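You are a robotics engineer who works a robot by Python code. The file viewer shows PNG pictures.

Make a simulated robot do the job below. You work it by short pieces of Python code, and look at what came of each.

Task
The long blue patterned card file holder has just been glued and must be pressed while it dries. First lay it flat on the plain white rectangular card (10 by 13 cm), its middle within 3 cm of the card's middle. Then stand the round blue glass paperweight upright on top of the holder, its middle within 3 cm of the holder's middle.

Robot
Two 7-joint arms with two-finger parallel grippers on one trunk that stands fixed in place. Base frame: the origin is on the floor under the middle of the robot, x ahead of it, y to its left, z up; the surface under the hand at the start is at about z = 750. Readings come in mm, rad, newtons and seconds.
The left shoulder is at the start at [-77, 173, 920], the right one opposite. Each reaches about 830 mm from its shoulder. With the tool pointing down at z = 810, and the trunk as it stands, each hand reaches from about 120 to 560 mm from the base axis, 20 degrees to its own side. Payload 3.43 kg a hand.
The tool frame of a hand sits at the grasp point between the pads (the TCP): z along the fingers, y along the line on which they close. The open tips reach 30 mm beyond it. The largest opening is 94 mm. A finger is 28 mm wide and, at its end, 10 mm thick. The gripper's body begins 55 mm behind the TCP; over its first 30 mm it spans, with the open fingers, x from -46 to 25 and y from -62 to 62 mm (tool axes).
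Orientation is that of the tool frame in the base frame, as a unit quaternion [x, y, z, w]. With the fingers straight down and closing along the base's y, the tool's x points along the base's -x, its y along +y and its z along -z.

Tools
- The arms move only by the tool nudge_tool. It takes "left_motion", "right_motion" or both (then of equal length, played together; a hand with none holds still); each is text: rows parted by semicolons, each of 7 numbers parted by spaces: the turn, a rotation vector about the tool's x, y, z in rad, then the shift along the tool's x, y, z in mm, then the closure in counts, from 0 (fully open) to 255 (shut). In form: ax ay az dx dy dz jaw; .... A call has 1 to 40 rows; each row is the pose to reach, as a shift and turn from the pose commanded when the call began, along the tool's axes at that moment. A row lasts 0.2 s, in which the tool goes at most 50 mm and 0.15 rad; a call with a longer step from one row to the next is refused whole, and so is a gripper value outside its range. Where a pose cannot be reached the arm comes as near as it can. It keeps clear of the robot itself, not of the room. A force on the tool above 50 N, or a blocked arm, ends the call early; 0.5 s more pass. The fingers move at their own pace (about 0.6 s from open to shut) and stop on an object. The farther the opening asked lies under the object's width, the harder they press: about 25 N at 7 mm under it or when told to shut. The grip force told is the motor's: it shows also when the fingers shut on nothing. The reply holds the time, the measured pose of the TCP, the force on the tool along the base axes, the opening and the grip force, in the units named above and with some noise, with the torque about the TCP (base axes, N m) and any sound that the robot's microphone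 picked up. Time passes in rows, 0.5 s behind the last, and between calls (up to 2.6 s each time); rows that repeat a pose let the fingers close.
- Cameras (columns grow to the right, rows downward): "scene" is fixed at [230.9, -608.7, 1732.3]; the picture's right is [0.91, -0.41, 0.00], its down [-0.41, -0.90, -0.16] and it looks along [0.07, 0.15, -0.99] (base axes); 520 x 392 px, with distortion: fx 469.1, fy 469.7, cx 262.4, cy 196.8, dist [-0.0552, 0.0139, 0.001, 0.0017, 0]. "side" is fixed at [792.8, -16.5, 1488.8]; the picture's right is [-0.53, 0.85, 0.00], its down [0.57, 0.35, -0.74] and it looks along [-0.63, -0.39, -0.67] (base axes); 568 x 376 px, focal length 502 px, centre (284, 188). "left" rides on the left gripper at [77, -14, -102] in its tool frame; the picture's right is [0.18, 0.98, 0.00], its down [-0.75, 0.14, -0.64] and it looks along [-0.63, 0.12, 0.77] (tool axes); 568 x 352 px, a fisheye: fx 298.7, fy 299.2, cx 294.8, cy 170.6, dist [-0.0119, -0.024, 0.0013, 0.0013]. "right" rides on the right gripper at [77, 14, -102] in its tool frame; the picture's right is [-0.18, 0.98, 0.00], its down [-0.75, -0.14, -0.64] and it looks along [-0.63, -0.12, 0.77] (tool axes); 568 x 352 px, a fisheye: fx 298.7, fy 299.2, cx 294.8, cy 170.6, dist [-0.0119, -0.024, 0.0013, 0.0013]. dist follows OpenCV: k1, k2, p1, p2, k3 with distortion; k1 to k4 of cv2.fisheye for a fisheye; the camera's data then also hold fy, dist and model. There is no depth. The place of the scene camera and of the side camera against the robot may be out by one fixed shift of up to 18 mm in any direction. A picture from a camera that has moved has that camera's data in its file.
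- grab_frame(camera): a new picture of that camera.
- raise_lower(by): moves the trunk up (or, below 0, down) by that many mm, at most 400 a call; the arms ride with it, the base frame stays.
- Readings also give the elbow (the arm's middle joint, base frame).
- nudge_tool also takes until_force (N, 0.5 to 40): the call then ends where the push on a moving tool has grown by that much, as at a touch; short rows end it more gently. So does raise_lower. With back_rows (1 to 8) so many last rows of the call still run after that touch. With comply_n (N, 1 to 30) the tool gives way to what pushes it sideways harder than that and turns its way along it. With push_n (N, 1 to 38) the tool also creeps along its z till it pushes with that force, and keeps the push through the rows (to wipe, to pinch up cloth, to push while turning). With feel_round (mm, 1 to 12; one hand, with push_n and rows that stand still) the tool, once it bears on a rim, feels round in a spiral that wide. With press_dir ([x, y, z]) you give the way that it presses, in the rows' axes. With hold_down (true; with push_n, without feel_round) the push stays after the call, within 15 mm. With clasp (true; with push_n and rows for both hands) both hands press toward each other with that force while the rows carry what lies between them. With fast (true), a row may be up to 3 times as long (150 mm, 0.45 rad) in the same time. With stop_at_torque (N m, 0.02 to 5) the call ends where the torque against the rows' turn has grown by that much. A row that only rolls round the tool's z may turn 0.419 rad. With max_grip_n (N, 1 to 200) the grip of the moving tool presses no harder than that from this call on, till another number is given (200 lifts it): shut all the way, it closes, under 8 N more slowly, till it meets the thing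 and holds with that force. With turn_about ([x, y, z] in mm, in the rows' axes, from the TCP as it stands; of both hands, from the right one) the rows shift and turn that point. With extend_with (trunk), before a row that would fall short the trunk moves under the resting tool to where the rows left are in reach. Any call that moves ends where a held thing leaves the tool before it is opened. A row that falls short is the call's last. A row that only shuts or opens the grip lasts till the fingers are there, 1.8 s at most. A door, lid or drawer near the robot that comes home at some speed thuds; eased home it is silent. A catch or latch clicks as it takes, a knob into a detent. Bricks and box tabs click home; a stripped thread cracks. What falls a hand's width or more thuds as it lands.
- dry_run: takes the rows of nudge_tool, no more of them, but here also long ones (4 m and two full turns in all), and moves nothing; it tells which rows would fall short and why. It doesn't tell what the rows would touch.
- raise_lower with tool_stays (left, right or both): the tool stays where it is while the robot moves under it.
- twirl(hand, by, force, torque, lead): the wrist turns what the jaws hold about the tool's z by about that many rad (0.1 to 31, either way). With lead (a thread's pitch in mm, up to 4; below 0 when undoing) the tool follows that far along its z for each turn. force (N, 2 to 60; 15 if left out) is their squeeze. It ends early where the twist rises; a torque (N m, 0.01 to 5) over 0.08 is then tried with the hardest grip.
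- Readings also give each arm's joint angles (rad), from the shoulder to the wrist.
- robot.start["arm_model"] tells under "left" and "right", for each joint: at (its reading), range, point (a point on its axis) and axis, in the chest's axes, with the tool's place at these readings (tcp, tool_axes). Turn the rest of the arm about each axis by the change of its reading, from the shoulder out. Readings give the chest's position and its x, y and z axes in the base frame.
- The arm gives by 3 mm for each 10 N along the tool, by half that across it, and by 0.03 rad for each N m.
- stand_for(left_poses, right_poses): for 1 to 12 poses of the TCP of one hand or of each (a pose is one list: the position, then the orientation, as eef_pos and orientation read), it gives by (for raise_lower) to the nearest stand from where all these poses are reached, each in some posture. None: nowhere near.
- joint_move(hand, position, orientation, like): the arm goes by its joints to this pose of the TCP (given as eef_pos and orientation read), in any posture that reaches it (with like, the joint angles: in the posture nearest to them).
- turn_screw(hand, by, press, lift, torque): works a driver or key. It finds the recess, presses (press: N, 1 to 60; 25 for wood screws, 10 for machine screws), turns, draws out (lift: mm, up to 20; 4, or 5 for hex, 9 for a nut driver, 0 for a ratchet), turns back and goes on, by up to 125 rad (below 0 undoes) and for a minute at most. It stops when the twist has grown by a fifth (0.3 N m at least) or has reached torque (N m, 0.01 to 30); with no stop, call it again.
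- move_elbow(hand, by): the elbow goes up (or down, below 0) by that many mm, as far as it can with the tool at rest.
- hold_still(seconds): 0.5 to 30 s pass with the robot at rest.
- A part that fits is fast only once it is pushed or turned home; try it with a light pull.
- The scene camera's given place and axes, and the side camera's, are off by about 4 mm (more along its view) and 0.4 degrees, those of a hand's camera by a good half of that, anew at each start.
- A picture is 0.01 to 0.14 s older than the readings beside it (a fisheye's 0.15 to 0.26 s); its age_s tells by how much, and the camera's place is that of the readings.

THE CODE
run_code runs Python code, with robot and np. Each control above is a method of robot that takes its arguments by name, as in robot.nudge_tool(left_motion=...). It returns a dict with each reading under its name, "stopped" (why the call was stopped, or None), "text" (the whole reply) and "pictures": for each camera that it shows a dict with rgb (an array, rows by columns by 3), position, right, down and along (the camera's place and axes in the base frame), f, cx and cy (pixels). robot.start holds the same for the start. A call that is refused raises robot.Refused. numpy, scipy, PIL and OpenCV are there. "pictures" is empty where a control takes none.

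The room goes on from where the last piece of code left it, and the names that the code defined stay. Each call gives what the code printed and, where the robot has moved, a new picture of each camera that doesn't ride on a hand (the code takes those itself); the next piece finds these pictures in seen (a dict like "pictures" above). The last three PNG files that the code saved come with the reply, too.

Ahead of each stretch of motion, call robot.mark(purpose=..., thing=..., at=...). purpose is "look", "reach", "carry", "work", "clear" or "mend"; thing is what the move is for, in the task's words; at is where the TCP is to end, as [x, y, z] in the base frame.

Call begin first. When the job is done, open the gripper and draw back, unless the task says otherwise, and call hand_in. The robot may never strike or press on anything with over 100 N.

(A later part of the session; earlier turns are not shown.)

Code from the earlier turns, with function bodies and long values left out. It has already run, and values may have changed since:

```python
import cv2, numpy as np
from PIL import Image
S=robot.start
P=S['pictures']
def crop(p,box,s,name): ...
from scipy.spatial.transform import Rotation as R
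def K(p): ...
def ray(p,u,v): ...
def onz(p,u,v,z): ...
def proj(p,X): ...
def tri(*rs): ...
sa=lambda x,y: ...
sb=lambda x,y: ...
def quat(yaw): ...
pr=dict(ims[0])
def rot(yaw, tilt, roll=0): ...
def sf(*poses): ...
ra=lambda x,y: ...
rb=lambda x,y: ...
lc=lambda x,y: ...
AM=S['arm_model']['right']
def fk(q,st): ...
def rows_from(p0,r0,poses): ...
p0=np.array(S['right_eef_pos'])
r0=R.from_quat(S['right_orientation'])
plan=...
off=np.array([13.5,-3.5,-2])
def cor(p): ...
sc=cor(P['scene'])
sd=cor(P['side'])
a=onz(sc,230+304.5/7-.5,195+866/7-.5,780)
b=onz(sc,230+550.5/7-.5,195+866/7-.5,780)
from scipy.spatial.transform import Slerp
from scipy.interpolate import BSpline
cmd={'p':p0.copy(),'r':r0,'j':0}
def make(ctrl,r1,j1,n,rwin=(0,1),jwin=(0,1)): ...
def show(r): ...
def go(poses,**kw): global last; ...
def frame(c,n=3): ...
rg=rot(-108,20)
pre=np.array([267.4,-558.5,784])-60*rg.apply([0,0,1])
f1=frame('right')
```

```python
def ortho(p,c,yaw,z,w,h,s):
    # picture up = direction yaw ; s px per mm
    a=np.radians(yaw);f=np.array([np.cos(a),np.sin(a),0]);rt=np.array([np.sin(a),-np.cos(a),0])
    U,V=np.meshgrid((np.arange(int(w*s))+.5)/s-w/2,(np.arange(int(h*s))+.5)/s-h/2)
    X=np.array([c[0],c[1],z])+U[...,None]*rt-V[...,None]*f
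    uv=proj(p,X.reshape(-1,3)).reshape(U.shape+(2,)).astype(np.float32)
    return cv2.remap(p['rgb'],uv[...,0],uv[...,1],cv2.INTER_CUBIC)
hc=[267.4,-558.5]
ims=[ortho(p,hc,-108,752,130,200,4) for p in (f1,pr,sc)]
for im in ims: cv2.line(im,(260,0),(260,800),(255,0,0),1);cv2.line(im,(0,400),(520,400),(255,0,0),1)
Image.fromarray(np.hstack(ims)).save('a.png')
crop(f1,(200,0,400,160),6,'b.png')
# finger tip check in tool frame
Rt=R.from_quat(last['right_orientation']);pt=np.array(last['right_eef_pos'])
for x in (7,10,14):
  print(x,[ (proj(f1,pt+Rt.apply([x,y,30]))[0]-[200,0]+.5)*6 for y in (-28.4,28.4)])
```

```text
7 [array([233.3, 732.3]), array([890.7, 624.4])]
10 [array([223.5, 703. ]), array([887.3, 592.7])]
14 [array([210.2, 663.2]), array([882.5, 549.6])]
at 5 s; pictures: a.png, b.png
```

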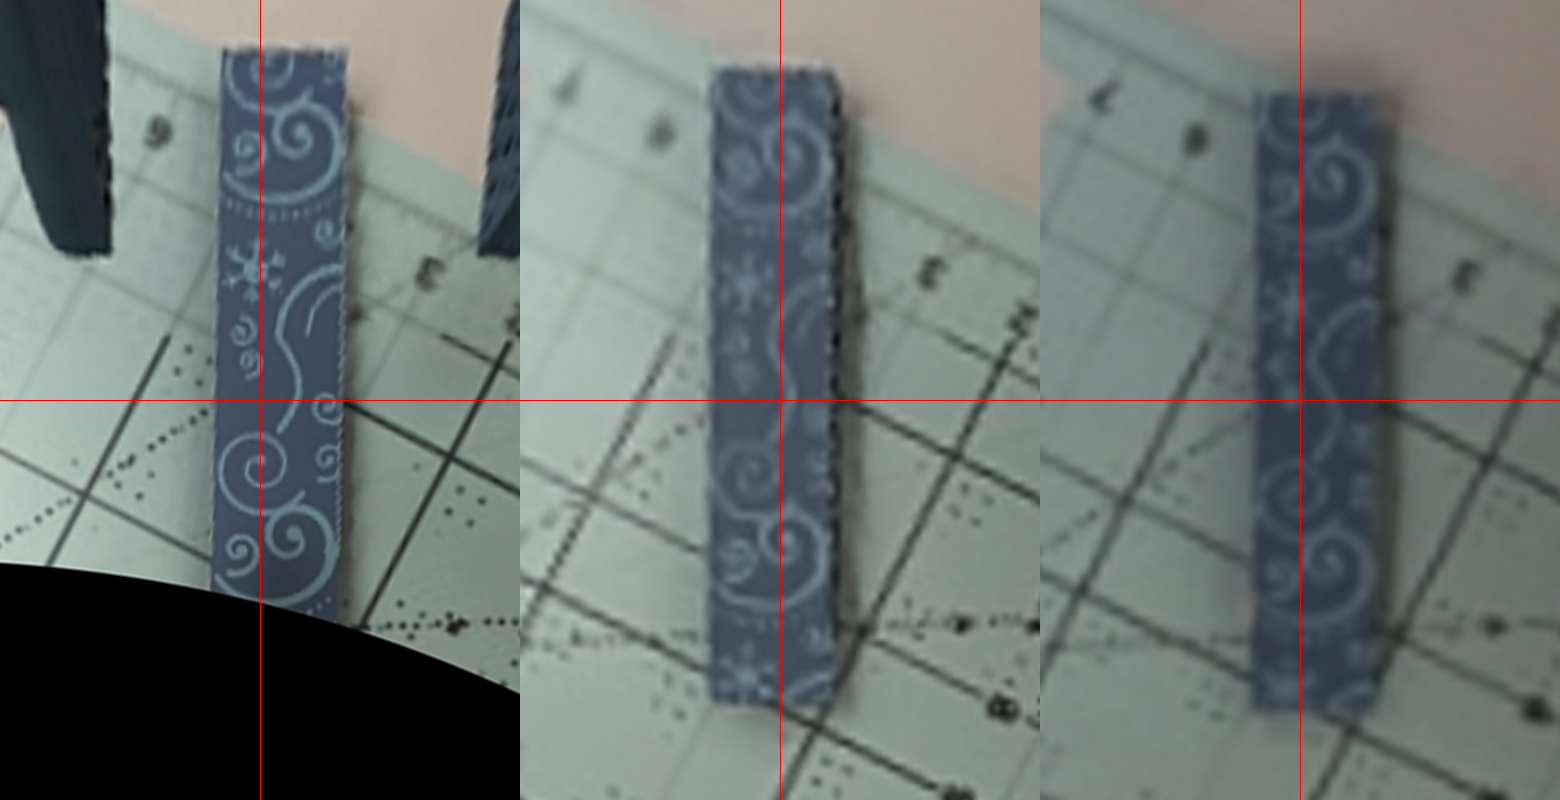

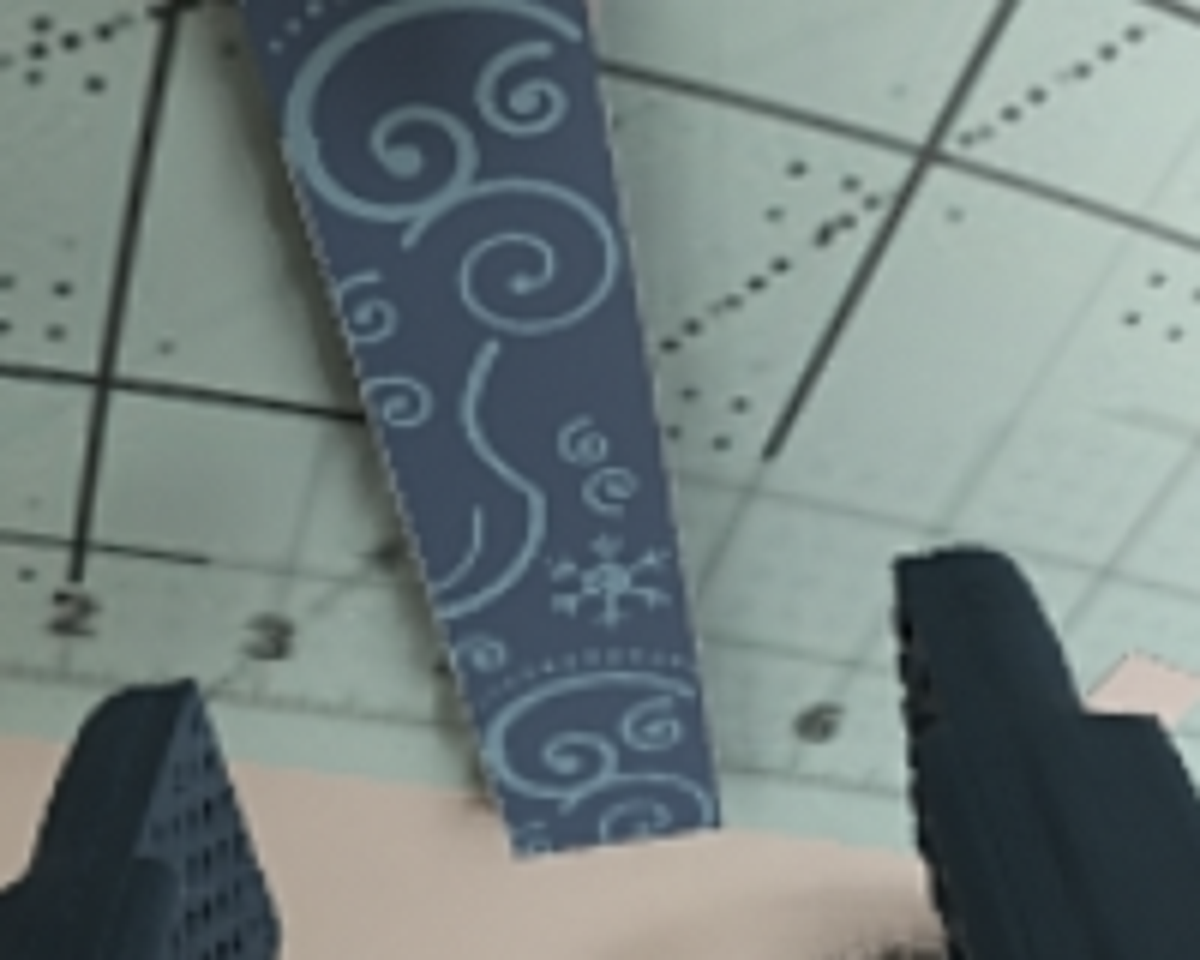

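```python
def oxy(u,v,c,yaw,z,w,h,s):
    a=np.radians(yaw);f=np.array([np.cos(a),np.sin(a),0]);rt=np.array([np.sin(a),-np.cos(a),0])
    return np.array([c[0],c[1],z])+((u+.5)/s-w/2)*rt-((v+.5)/s-h/2)*f
def oray(p,X):
    d=X-p['position'];return np.array(p['position']),d/np.linalg.norm(d)
O=lambda u,v:oxy(u,v,hc,-108,752,130,200,4)
for a,b,c in (((298,137),(270,157),(276,175)),((293,536),(270,543),(276,555)),((253,269),(226,284),(232,303)),((450,459),(436,459),(437,459)),((85,495),(73,497),(73,496))):
    print(tri(oray(f1,O(*a)),oray(pr,O(*b))),tri(oray(f1,O(*a)),oray(pr,O(*b)),oray(sc,O(*c))))
def atz(p,X,z):
    o,d=oray(p,X);return o+d*(z-o[2])/d[2]
E=[atz(f1,O(*u),760) for u in ((221,48),(347,48),(211,580),(339,580))]
print(np.array(E));d=(E[0]+E[1]-E[2]-E[3]);d/=np.linalg.norm(d);print(np.degrees(np.arctan2(d[1],d[0])),np.linalg.norm(E[0]-E[1]),(E[0]+E[1])/2-77*d)
for uv in ((190,679),(895,557)):
    o,dd=ray(f1,200+(uv[0]+.5)/6-.5,(uv[1]+.5)/6-.5);o=Rt.inv().apply(o-pt);dd=Rt.inv().apply(dd);print(o+dd*(30-o[2])/dd[2])
```

```text
(array([ 244.7, -605.5,  764.3]), [1.0, 1.0]) (array([ 244.7, -609.5,  760.5]), [2.5, 0.8, 1.8])
(array([ 274.1, -517. ,  764.7]), [0.2, 0.2]) (array([ 274.2, -519.9,  760. ]), [1.8, 0.7, 1.5])
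(array([ 264.3, -578.8,  765.2]), [1.0, 1.0]) (array([ 264.7, -582.8,  760.9]), [2.5, 0.7, 1.9])
(array([ 229.8, -527.3,  757.3]), [0.6, 0.6]) (array([ 229.3, -529.6,  754.1]), [1.7, 0.7, 1.3])
(array([ 316.8, -544. ,  760.9]), [0.7, 0.7]) (array([ 318.2, -549.5,  752.5]), [2.0, 1.0, 1.1])
[[ 253.1 -634.7  760. ]
 [ 224.6 -625.4  760. ]
 [ 294.3 -515.4  760. ]
 [ 265.4 -506.   760. ]]
-108.96919705037419 29.895926161680464 [ 263.9 -557.3  760. ]
[ 12.9 -30.6  30. ]
[13.1 29.4 30. ]
at 5 s; pictures: none, as the robot has not moved
```

```python
rg=rot(-109,20)
g=np.array([264.5,-556.5,786])
robot.mark(purpose='reach',thing='long blue patterned card file holder',at=[float(x) for x in g])
a=cmd['p'].copy();b=np.array([264.5,-556.5,793.]);sl=Slerp([0,1],R.concatenate([cmd['r'],rg]))
poses=[(a+(b-a)*s,sl(s),100) for s in np.linspace(0,1,11)[1:]]
poses+=[(np.array([g[0],g[1],z]),rg,100) for z in (791,789.5,788.5,787.5,786.5,785.5,784.5,783.5,782.5)]
go(poses,until_force=3)
f2=frame('right');crop(f2,(0,0,568,352),2,'a.png')
```

```text
t: 9.4
left_eef_pos: [362.1, -32.0, 1045.0]
left_orientation: [-0.001, 1.0, 0.0, 0.0]
left_wrist_force: [-0.2, -0.8, -0.5]
left_ft_torque: [-0.02, -0.02, 0.01]
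left_finger_gap: 94.0
left_grasp_force: 0.0
left_joint angles: [-0.78, 0.571, -0.094, 0.927, -0.339, 1.717, 0.628]
left_elbow: [122.4, 126.5, 1173.6]
right_eef_pos: [265.5, -557.6, 785.7]
right_orientation: [0.802, 0.571, -0.142, 0.101]
right_wrist_force: [0.1, 0.4, 0.1]
right_ft_torque: [-0.01, 0.02, -0.02]
right_finger_gap: 56.8
right_grasp_force: 0.0
right_joint angles: [0.401, 0.349, -0.304, 1.58, -0.531, 0.801, 1.553]
right_elbow: [94.9, -334.5, 1142.4]
right joints allow a turn about the tool's z of: [2.618, -4.712]
trunk travel left (down, up): [-197.0, 139.0]
chest position: [-107.0, -0.4, 925.5]
chest axes: [[0.9829, 0.0, -0.1841], [0.0, 1.0, 0.0], [0.1841, 0.0, 0.9829]]
stopped in row 19 (right hand): the force on the tool changed by as much as was asked; the commanded pose now lies on the row's line, as far along as the tool got
at 9 s; pictures: scene, side, a.png
```

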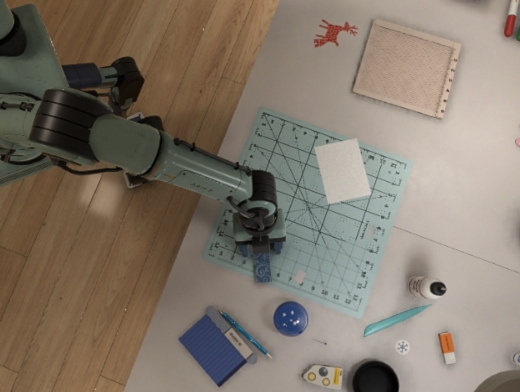

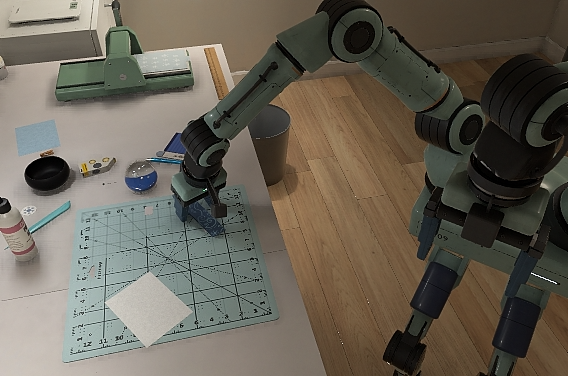

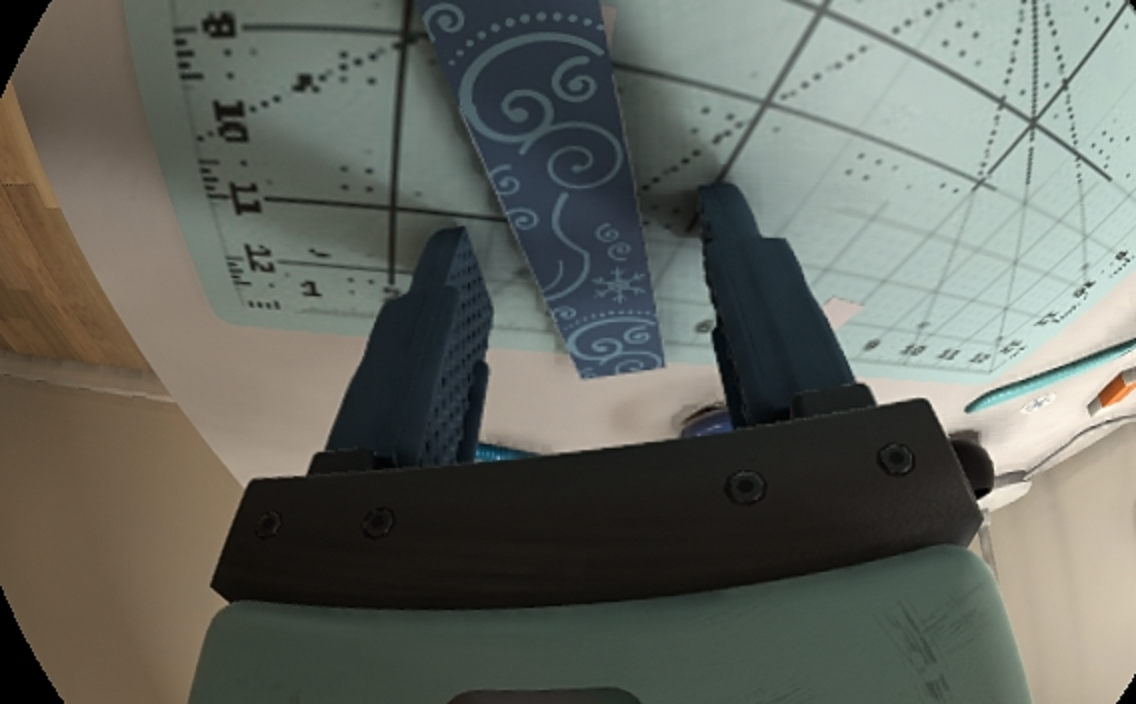

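```python
cmd['p']=np.array([264.5,-556.5,785.5])
robot.mark(purpose='reach',thing='long blue patterned card file holder',at=[264.5,-556.5,786.0])
go([(np.array([264.5,-556.5,785.9]),rg,255)]*5,max_grip_n=10)
gl=last
f3=frame('right');crop(f3,(0,0,568,352),2,'a.png')
```

```text
{'stopped': None, 't': 11.9, 'right_eef_pos': [265.4, -557.5, 785.7], 'right_orientation': [0.802, 0.571, -0.142, 0.101], 'right_wrist_force': [-0.2, -0.1, 0.5], 'right_ft_torque': [0.01, 0.0, 0.02], 'right_finger_gap': 30.1, 'right_grasp_force': 10.4, 'right_joint angles': [0.401, 0.349, -0.304, 1.58, -0.531, 0.803, 1.553], 'right_elbow': [94.9, -334.5, 1142.4], 'chest position': [-106.9, -0.4, 925.5]}
at 12 s; pictures: scene, side, a.png
```

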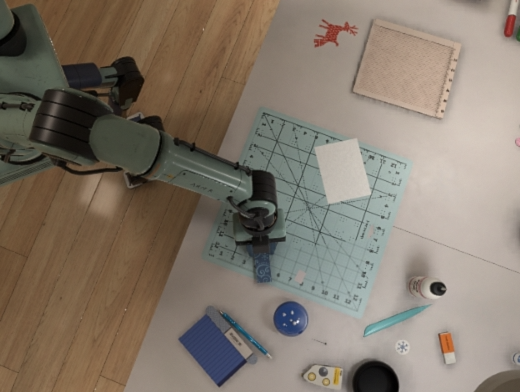

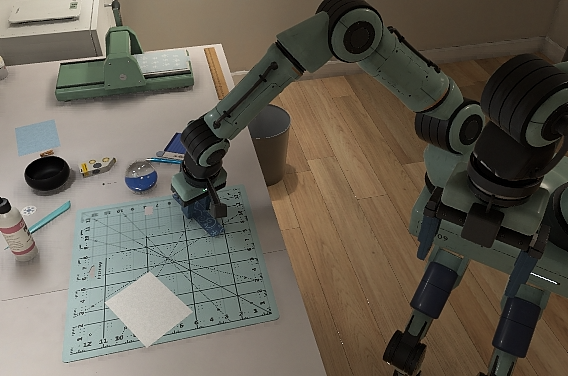

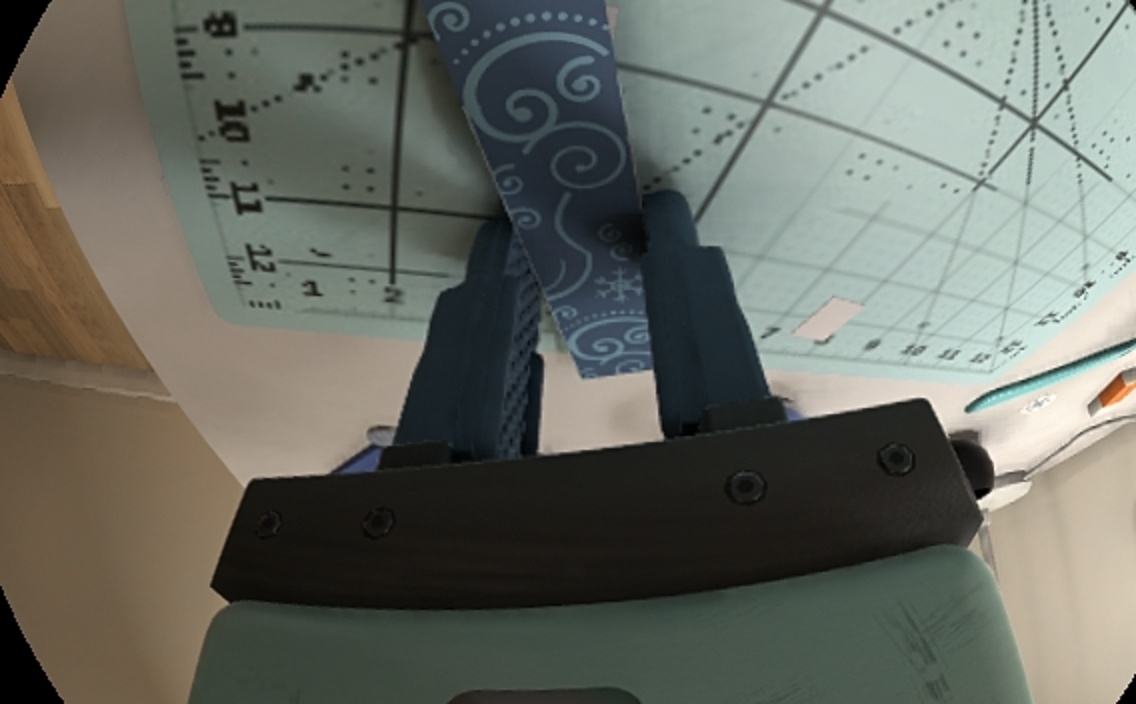

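```python
rc=rot(-70,20)
robot.mark(purpose='carry',thing='long blue patterned card file holder',at=[490,-487,786.5])
go(make([[264.5,-556.5,840],[480,-490,845],[490,-487,803]],rc,255,16,rwin=(.1,.95)))
f4=frame('right');crop(f4,(0,0,568,352),2,'a.png')
im=ortho(f4,[490,-487],-70,752.5,200,200,4);cv2.line(im,(400,0),(400,800),(255,0,0),1);cv2.line(im,(0,400),(800,400),(255,0,0),1);Image.fromarray(im).save('b.png')
```

```text
{'stopped': None, 't': 15.5, 'right_eef_pos': [491.0, -487.8, 803.4], 'right_orientation': [0.566, 0.806, -0.099, 0.144], 'right_wrist_force': [-0.2, 0.0, -0.3], 'right_ft_torque': [0.03, 0.04, 0.0], 'right_finger_gap': 30.1, 'right_grasp_force': 10.0, 'right_joint angles': [0.283, 0.782, -0.101, 0.759, -0.492, 1.094, 0.981], 'right_elbow': [191.5, -312.8, 1040.6], 'chest position': [-106.9, -0.4, 925.5]}
at 16 s; pictures: scene, side, a.png, b.png
```

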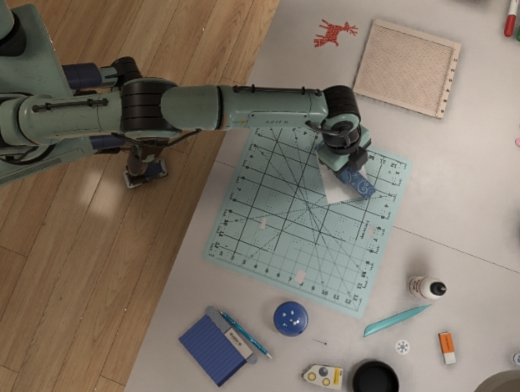

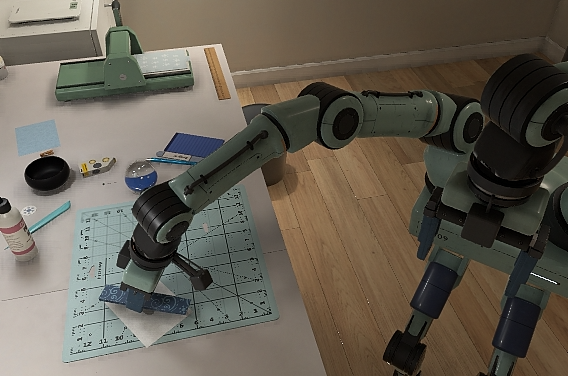

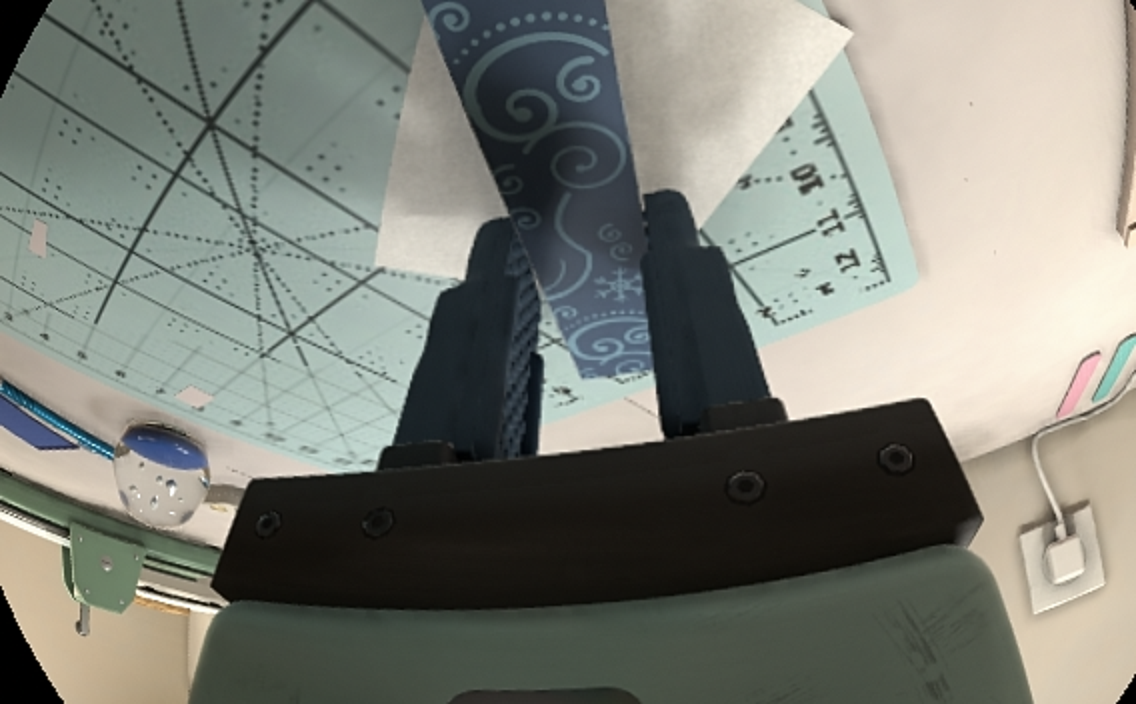

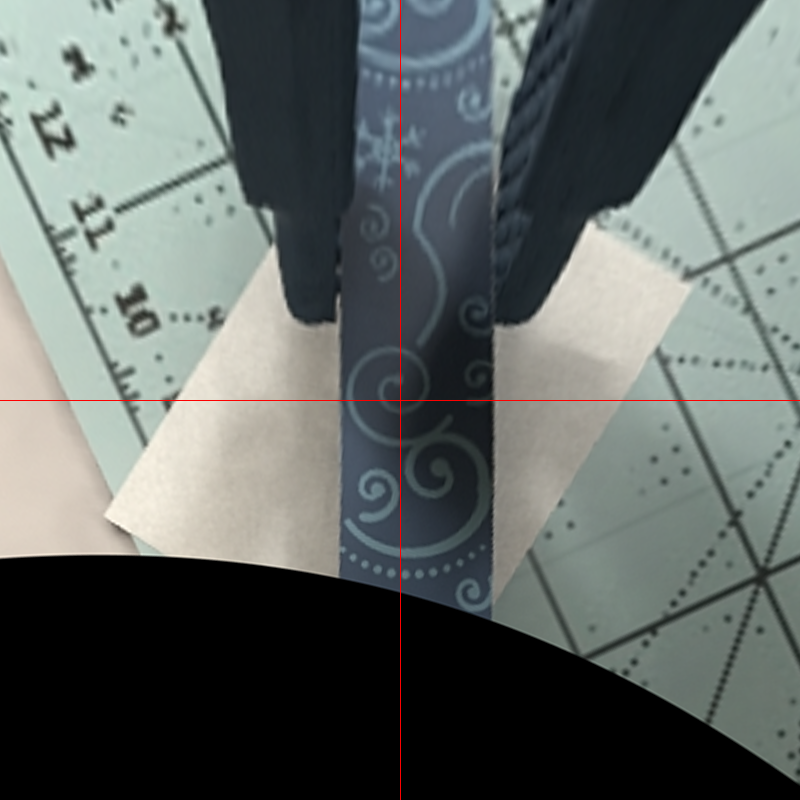

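```python
robot.mark(purpose='carry',thing='long blue patterned card file holder',at=[489.5,-486.5,786.2])
go([(np.array([489.5,-486.5,z]),rc,255) for z in (799,795,791.5,789,787.8,786.8,786,785.3,784.8)],until_force=2.5)
f5=frame('right');crop(f5,(0,0,568,352),2,'a.png')
# side view of the paperweight, rectified
def look(p,X,half,s):
    o=np.array(p['position']);d=np.array(X)-o;d/=np.linalg.norm(d);rt=np.cross(d,[0,0,1]);rt/=np.linalg.norm(rt);dn=np.cross(d,rt)
    U,V=np.meshgrid(*[(np.arange(int(2*half*s))+.5)/s-half]*2)
    uv=proj(p,(np.array(X)+U[...,None]*rt+V[...,None]*dn).reshape(-1,3)).reshape(U.shape+(2,)).astype(np.float32)
    return cv2.remap(p['rgb'],uv[...,0],uv[...,1],cv2.INTER_CUBIC)
ims=[look(p,[260,-717,779],55,4) for p in (f4,f1,pr)]
for im in ims: cv2.circle(im,(220,220),140,(255,0,0),1)
Image.fromarray(np.hstack(ims)).save('b.png')
```

```text
{'stopped': None, 't': 17.8, 'right_eef_pos': [491.6, -487.5, 785.6], 'right_orientation': [0.567, 0.805, -0.1, 0.144], 'right_wrist_force': [-0.5, 0.0, 2.1], 'right_ft_torque': [-0.03, 0.01, 0.03], 'right_finger_gap': 30.1, 'right_grasp_force': 10.3, 'right_joint angles': [0.288, 0.794, -0.106, 0.791, -0.494, 1.051, 0.997], 'right_elbow': [192.1, -312.0, 1034.8], 'chest position': [-107.0, -0.3, 925.5]}
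at 18 s; pictures: scene, side, a.png, b.png
```

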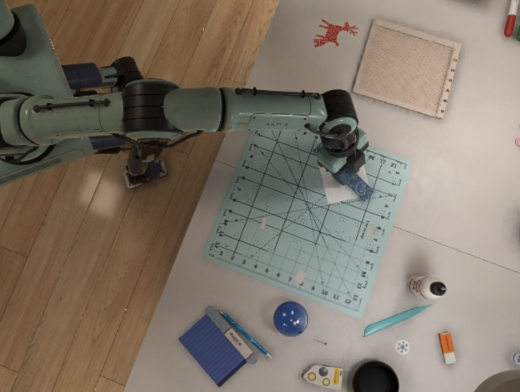

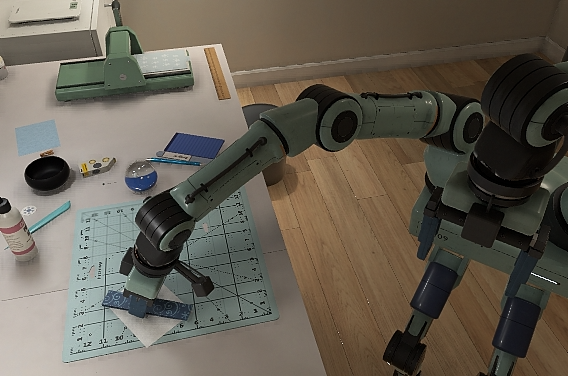

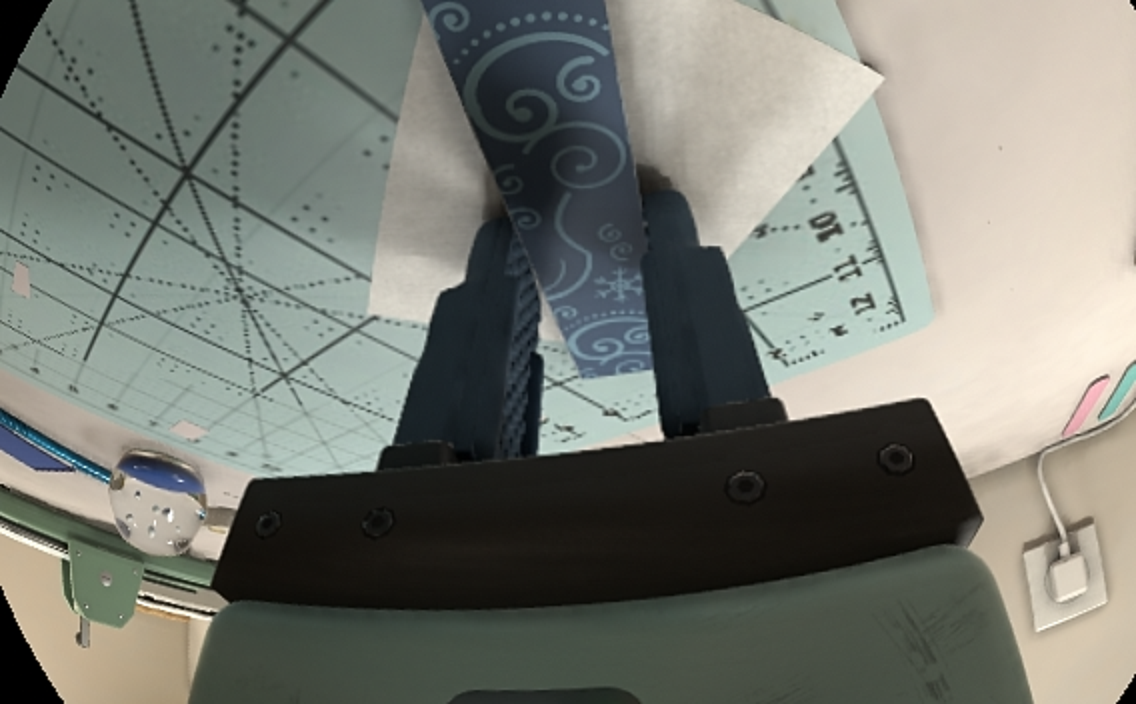

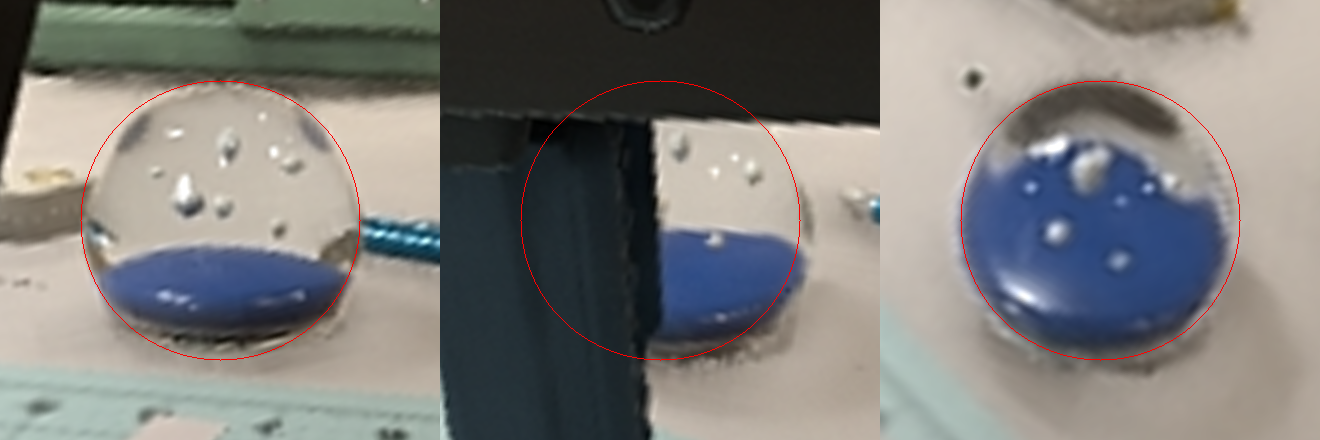

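```python
robot.mark(purpose='clear',thing='long blue patterned card file holder',at=[486,-486,815])
x,y=489.5,-486.5
go([(np.array([x,y,785.6]),rc,140),(np.array([x,y,786.2]),rc,115),(np.array([x,y,787.5]),rc,100),(np.array([x,y,793]),rc,90),(np.array([x-1,y,803]),rc,80),(np.array([486,-486,815]),rc,70)])
rp_=rot(-65,20);zt=rp_.apply([0,0,1])
pwc=np.array([260,-717,773.])
gp=pwc-16*zt;pre=gp-68*zt;print(gp,pre)
robot.mark(purpose='reach',thing='round blue glass paperweight',at=[float(v) for v in pre])
go(make([[470,-495,870],pre-35*zt+[25,20,0],pre],rp_,0,16,jwin=(0,.6)))
f6=frame('right');crop(f6,(0,0,568,352),2,'a.png')
im=look(f6,[260,-717,779],55,6);cv2.circle(im,(330,330),214,(255,0,0),1);Image.fromarray(im).save('b.png')
s6=cor(frame('scene'));d6=cor(frame('side'))
ims=[ortho(p,[490,-487],-70,756,200,200,3) for p in (s6,d6)]
Image.fromarray(np.hstack(ims)).save('c.png')
```

```text
{'stopped': None, 't': 19.9, 'right_eef_pos': [487.8, -487.2, 815.9], 'right_orientation': [0.566, 0.806, -0.1, 0.144], 'right_wrist_force': [-0.5, 0.4, 0.3], 'right_ft_torque': [-0.01, 0.0, -0.02], 'right_finger_gap': 67.8, 'right_grasp_force': 0.2, 'right_joint angles': [0.272, 0.747, -0.108, 0.789, -0.49, 1.101, 0.981], 'right_elbow': [188.7, -313.2, 1049.8], 'chest position': [-107.0, -0.4, 925.5]}
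[ 257.7 -712.   788. ] [ 247.9 -691.   851.9]
{'stopped': None, 't': 23.4, 'right_eef_pos': [247.7, -691.9, 850.7], 'right_orientation': [0.53, 0.83, -0.092, 0.15], 'right_wrist_force': [0.1, 0.4, -0.6], 'right_ft_torque': [-0.01, 0.0, 0.01], 'right_finger_gap': 93.8, 'right_grasp_force': 0.1, 'right_joint angles': [0.942, 0.391, 0.0, 1.175, -0.124, 0.838, 0.211], 'right_elbow': [53.6, -387.5, 1123.2], 'chest position': [-107.0, -0.4, 925.2]}
at 23 s; pictures: scene, side, a.png, b.png, c.png
```

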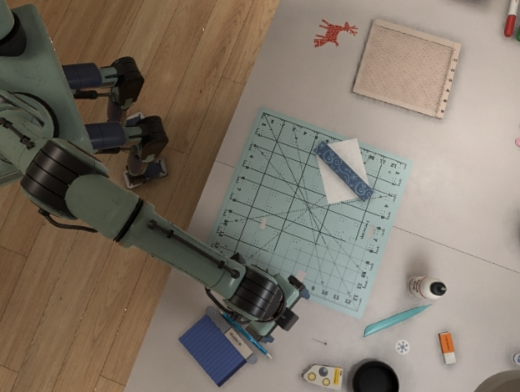

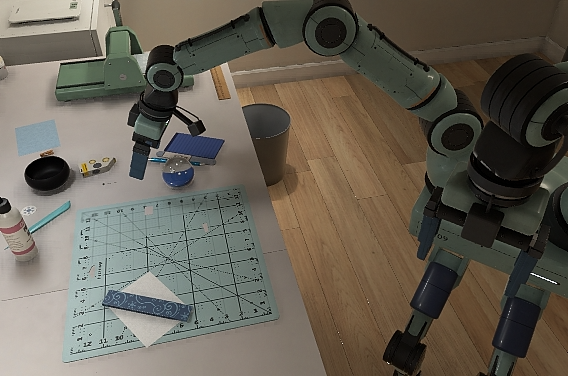

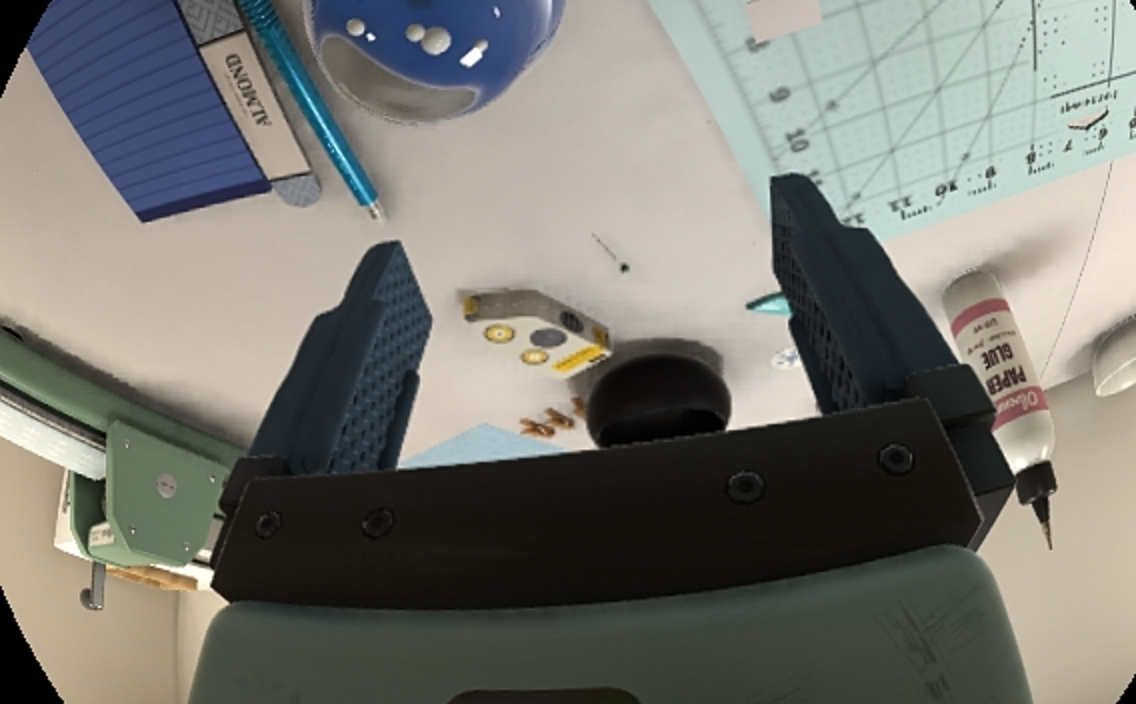

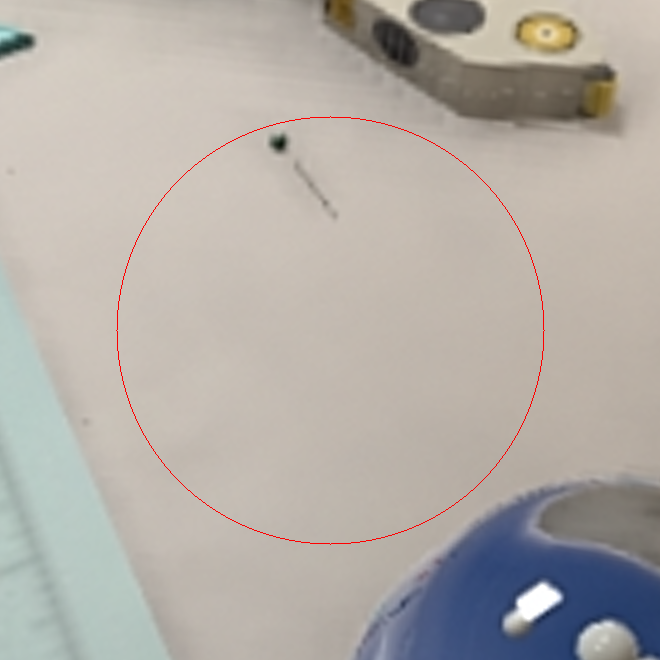

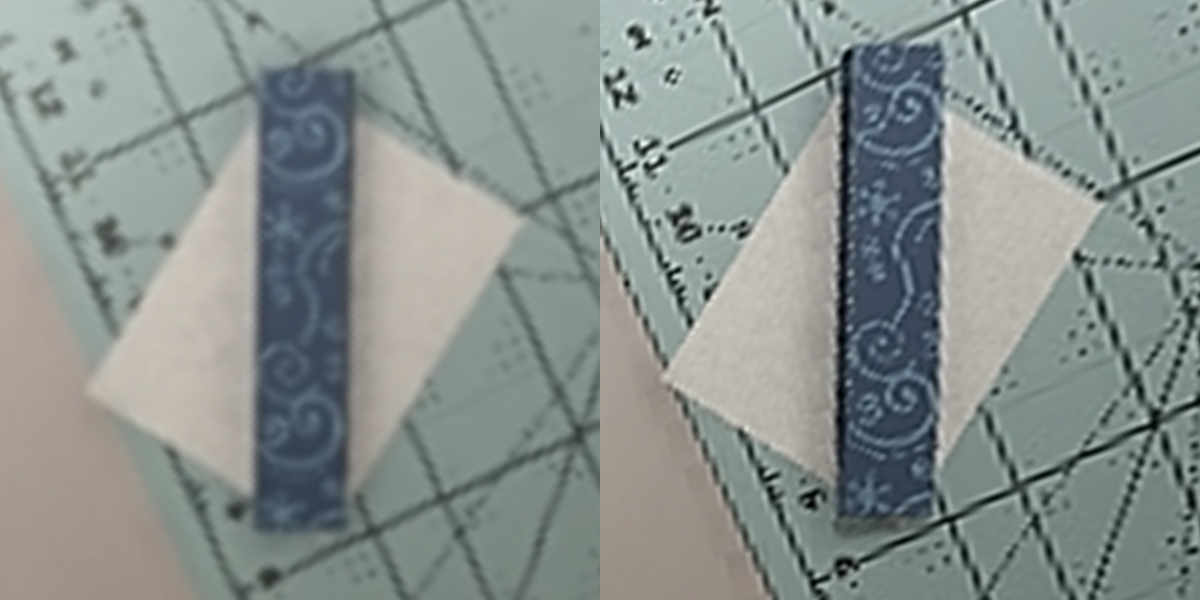

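```python
crop(d6,(120,115,240,215),8,'a.png')
c_side=onz(sd,178,171.5,775)-onz(sd,140.8,176.6,775)+np.array([260,-717,775]);print(c_side)
f7=frame('right');d7=cor(frame('side'))
X=np.r_[c_side[:2],779]
ims=[look(p,X,60,4) for p in (f6,f7,d7)]+[look(sd,[260,-717,779],60,4)]
for im in ims: cv2.circle(im,(240,240),142,(255,0,0),1)
Image.fromarray(np.vstack([np.hstack(ims[:2]),np.hstack(ims[2:])])).save('b.png')
ims=[ortho(p,c_side[:2],-65,754,260,260,3) for p in (f7,sc)]
for im in ims: cv2.circle(im,(390,390),105,(255,0,0),1)
Image.fromarray(np.hstack(ims)).save('c.png')
print(last['text'])
```

```text
[ 204.1 -659.4  775. ]
t: 23.4
left_eef_pos: [362.1, -32.0, 1045.1]
left_orientation: [-0.001, 1.0, 0.0, 0.0]
left_wrist_force: [0.6, -0.3, -0.4]
left_ft_torque: [-0.03, -0.03, 0.03]
left_finger_gap: 94.0
left_grasp_force: 0.0
left_joint angles: [-0.78, 0.572, -0.094, 0.923, -0.339, 1.719, 0.627]
left_elbow: [122.4, 126.5, 1173.6]
right_eef_pos: [247.7, -691.9, 850.7]
right_orientation: [0.53, 0.83, -0.092, 0.15]
right_wrist_force: [0.1, 0.4, -0.6]
right_ft_torque: [-0.01, 0.0, 0.01]
right_finger_gap: 93.8
right_grasp_force: 0.1
right_joint angles: [0.942, 0.391, 0.0, 1.175, -0.124, 0.838, 0.211]
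right_elbow: [53.6, -387.5, 1123.2]
right joints allow a turn about the tool's z of: [3.316, -3.491]
trunk travel left (down, up): [-197.0, 139.0]
chest position: [-107.0, -0.4, 925.2]
chest axes: [[0.9829, 0.0, -0.1842], [0.0, 1.0, 0.0], [0.1842, 0.0, 0.9829]]
at 23 s; pictures: a.png, b.png, c.png
```

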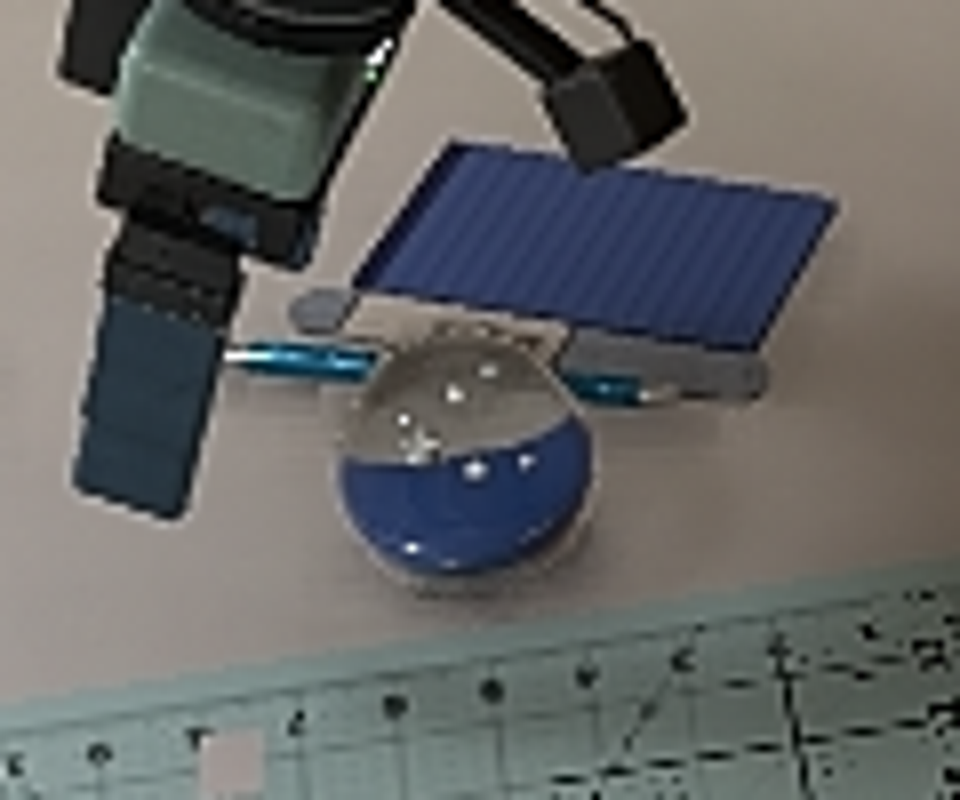

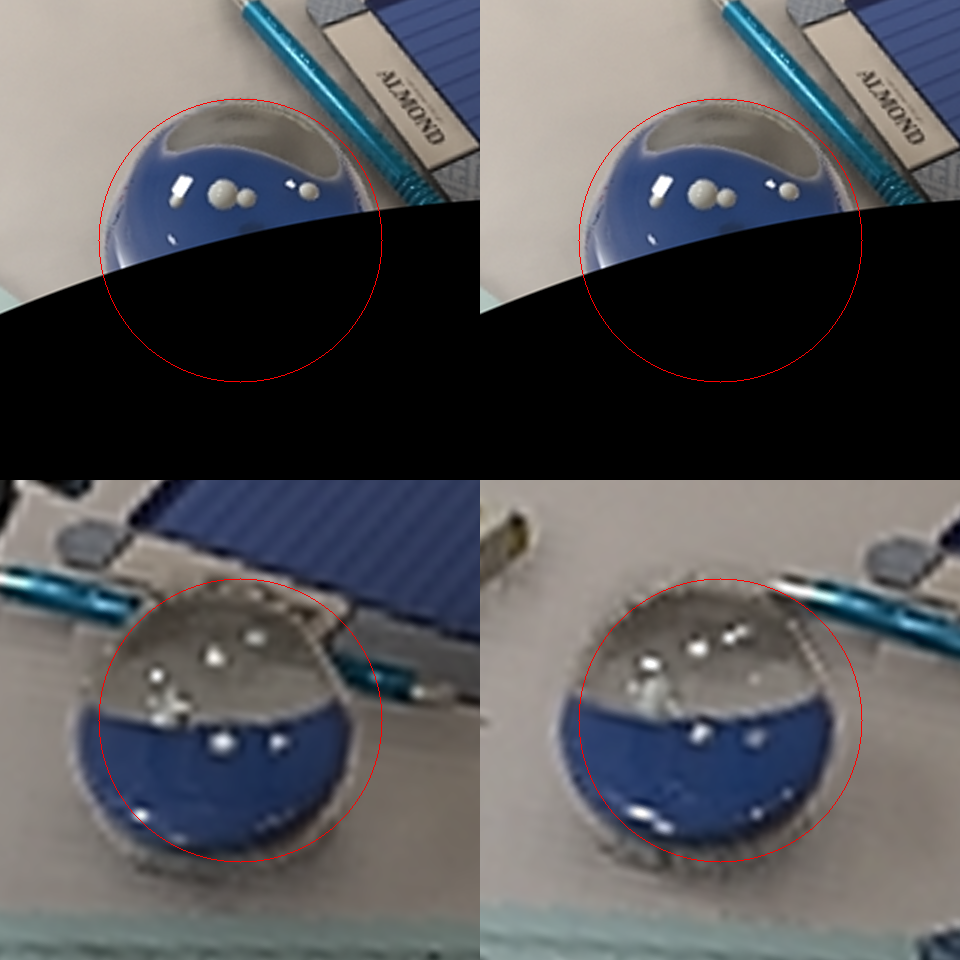

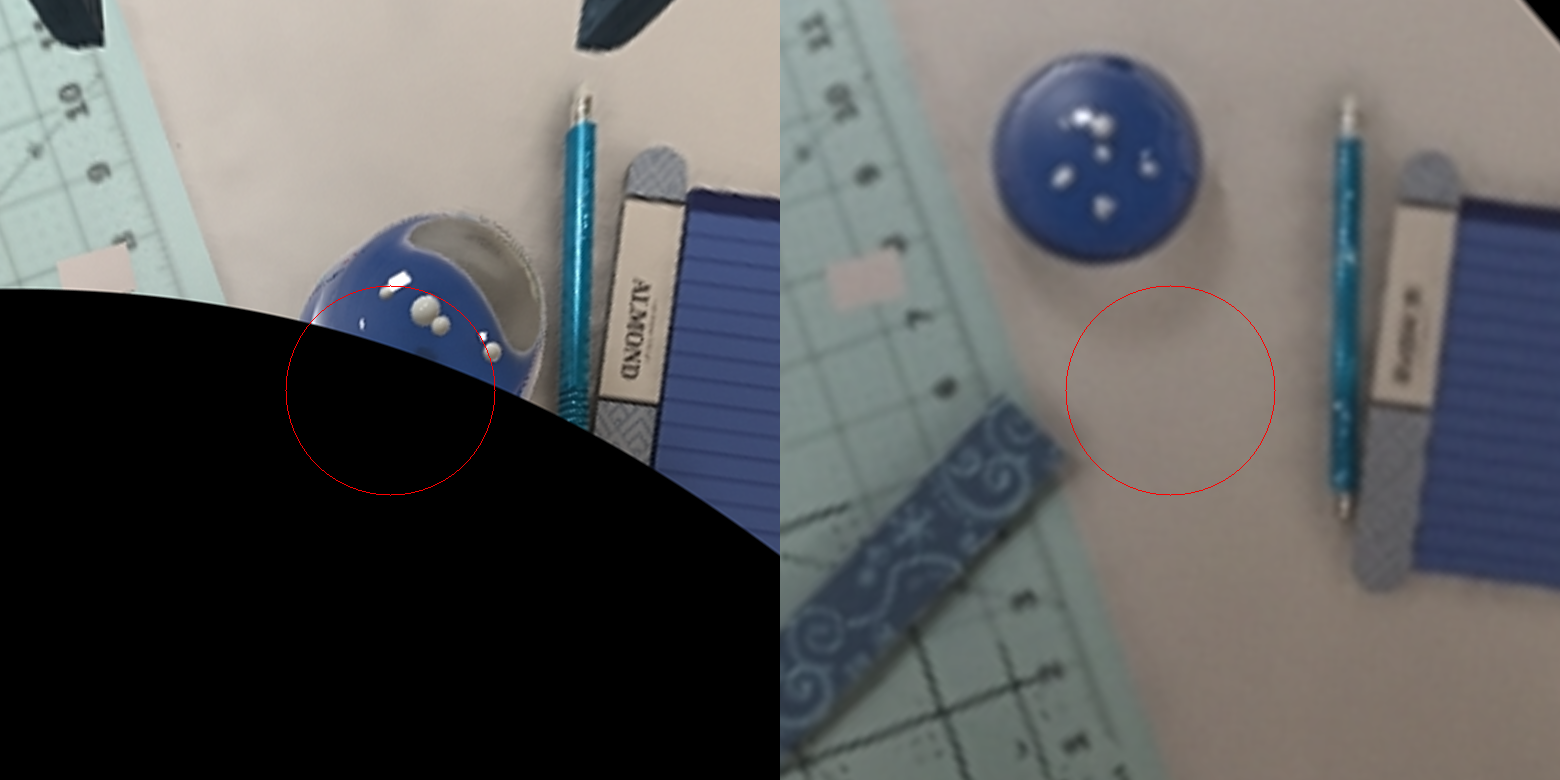

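```python
pwc=np.array([204,-659.5,774.])
gp=pwc-16*zt;pre=gp-55*zt;print(gp,pre)
robot.mark(purpose='reach',thing='round blue glass paperweight',at=[float(v) for v in pre])
go(make([pre-25*zt+[8,-10,0],pre],rp_,24,8))
f8=frame('right');crop(f8,(0,0,568,352),2,'a.png')
d8=cor(frame('side'))
ims=[look(p,[204,-659.5,776],60,5) for p in (f8,d8)]
for im in ims: cv2.circle(im,(300,300),178,(255,0,0),1)
Image.fromarray(np.hstack(ims)).save('b.png')
im=ortho(f8,pwc[:2],-65,755,200,200,4);cv2.line(im,(400,0),(400,800),(255,0,0),1);cv2.line(im,(0,400),(800,400),(255,0,0),1);cv2.line(im,(610,0),(610,800),(255,0,0),1);Image.fromarray(im).save('c.png')
```

```text
[ 201.7 -654.5  789. ] [ 193.7 -637.5  840.7]
{'stopped': None, 't': 25.4, 'right_eef_pos': [193.6, -637.9, 839.6], 'right_orientation': [0.529, 0.83, -0.093, 0.146], 'right_wrist_force': [-0.1, -0.1, 0.0], 'right_ft_torque': [-0.03, 0.01, 0.03], 'right_finger_gap': 86.7, 'right_grasp_force': 0.0, 'right_joint angles': [0.965, 0.175, -0.019, 1.609, -0.115, 0.621, 0.192], 'right_elbow': [23.1, -351.3, 1175.1], 'chest position': [-107.0, -0.4, 925.2]}
at 25 s; pictures: scene, side, a.png, b.png, c.png
```

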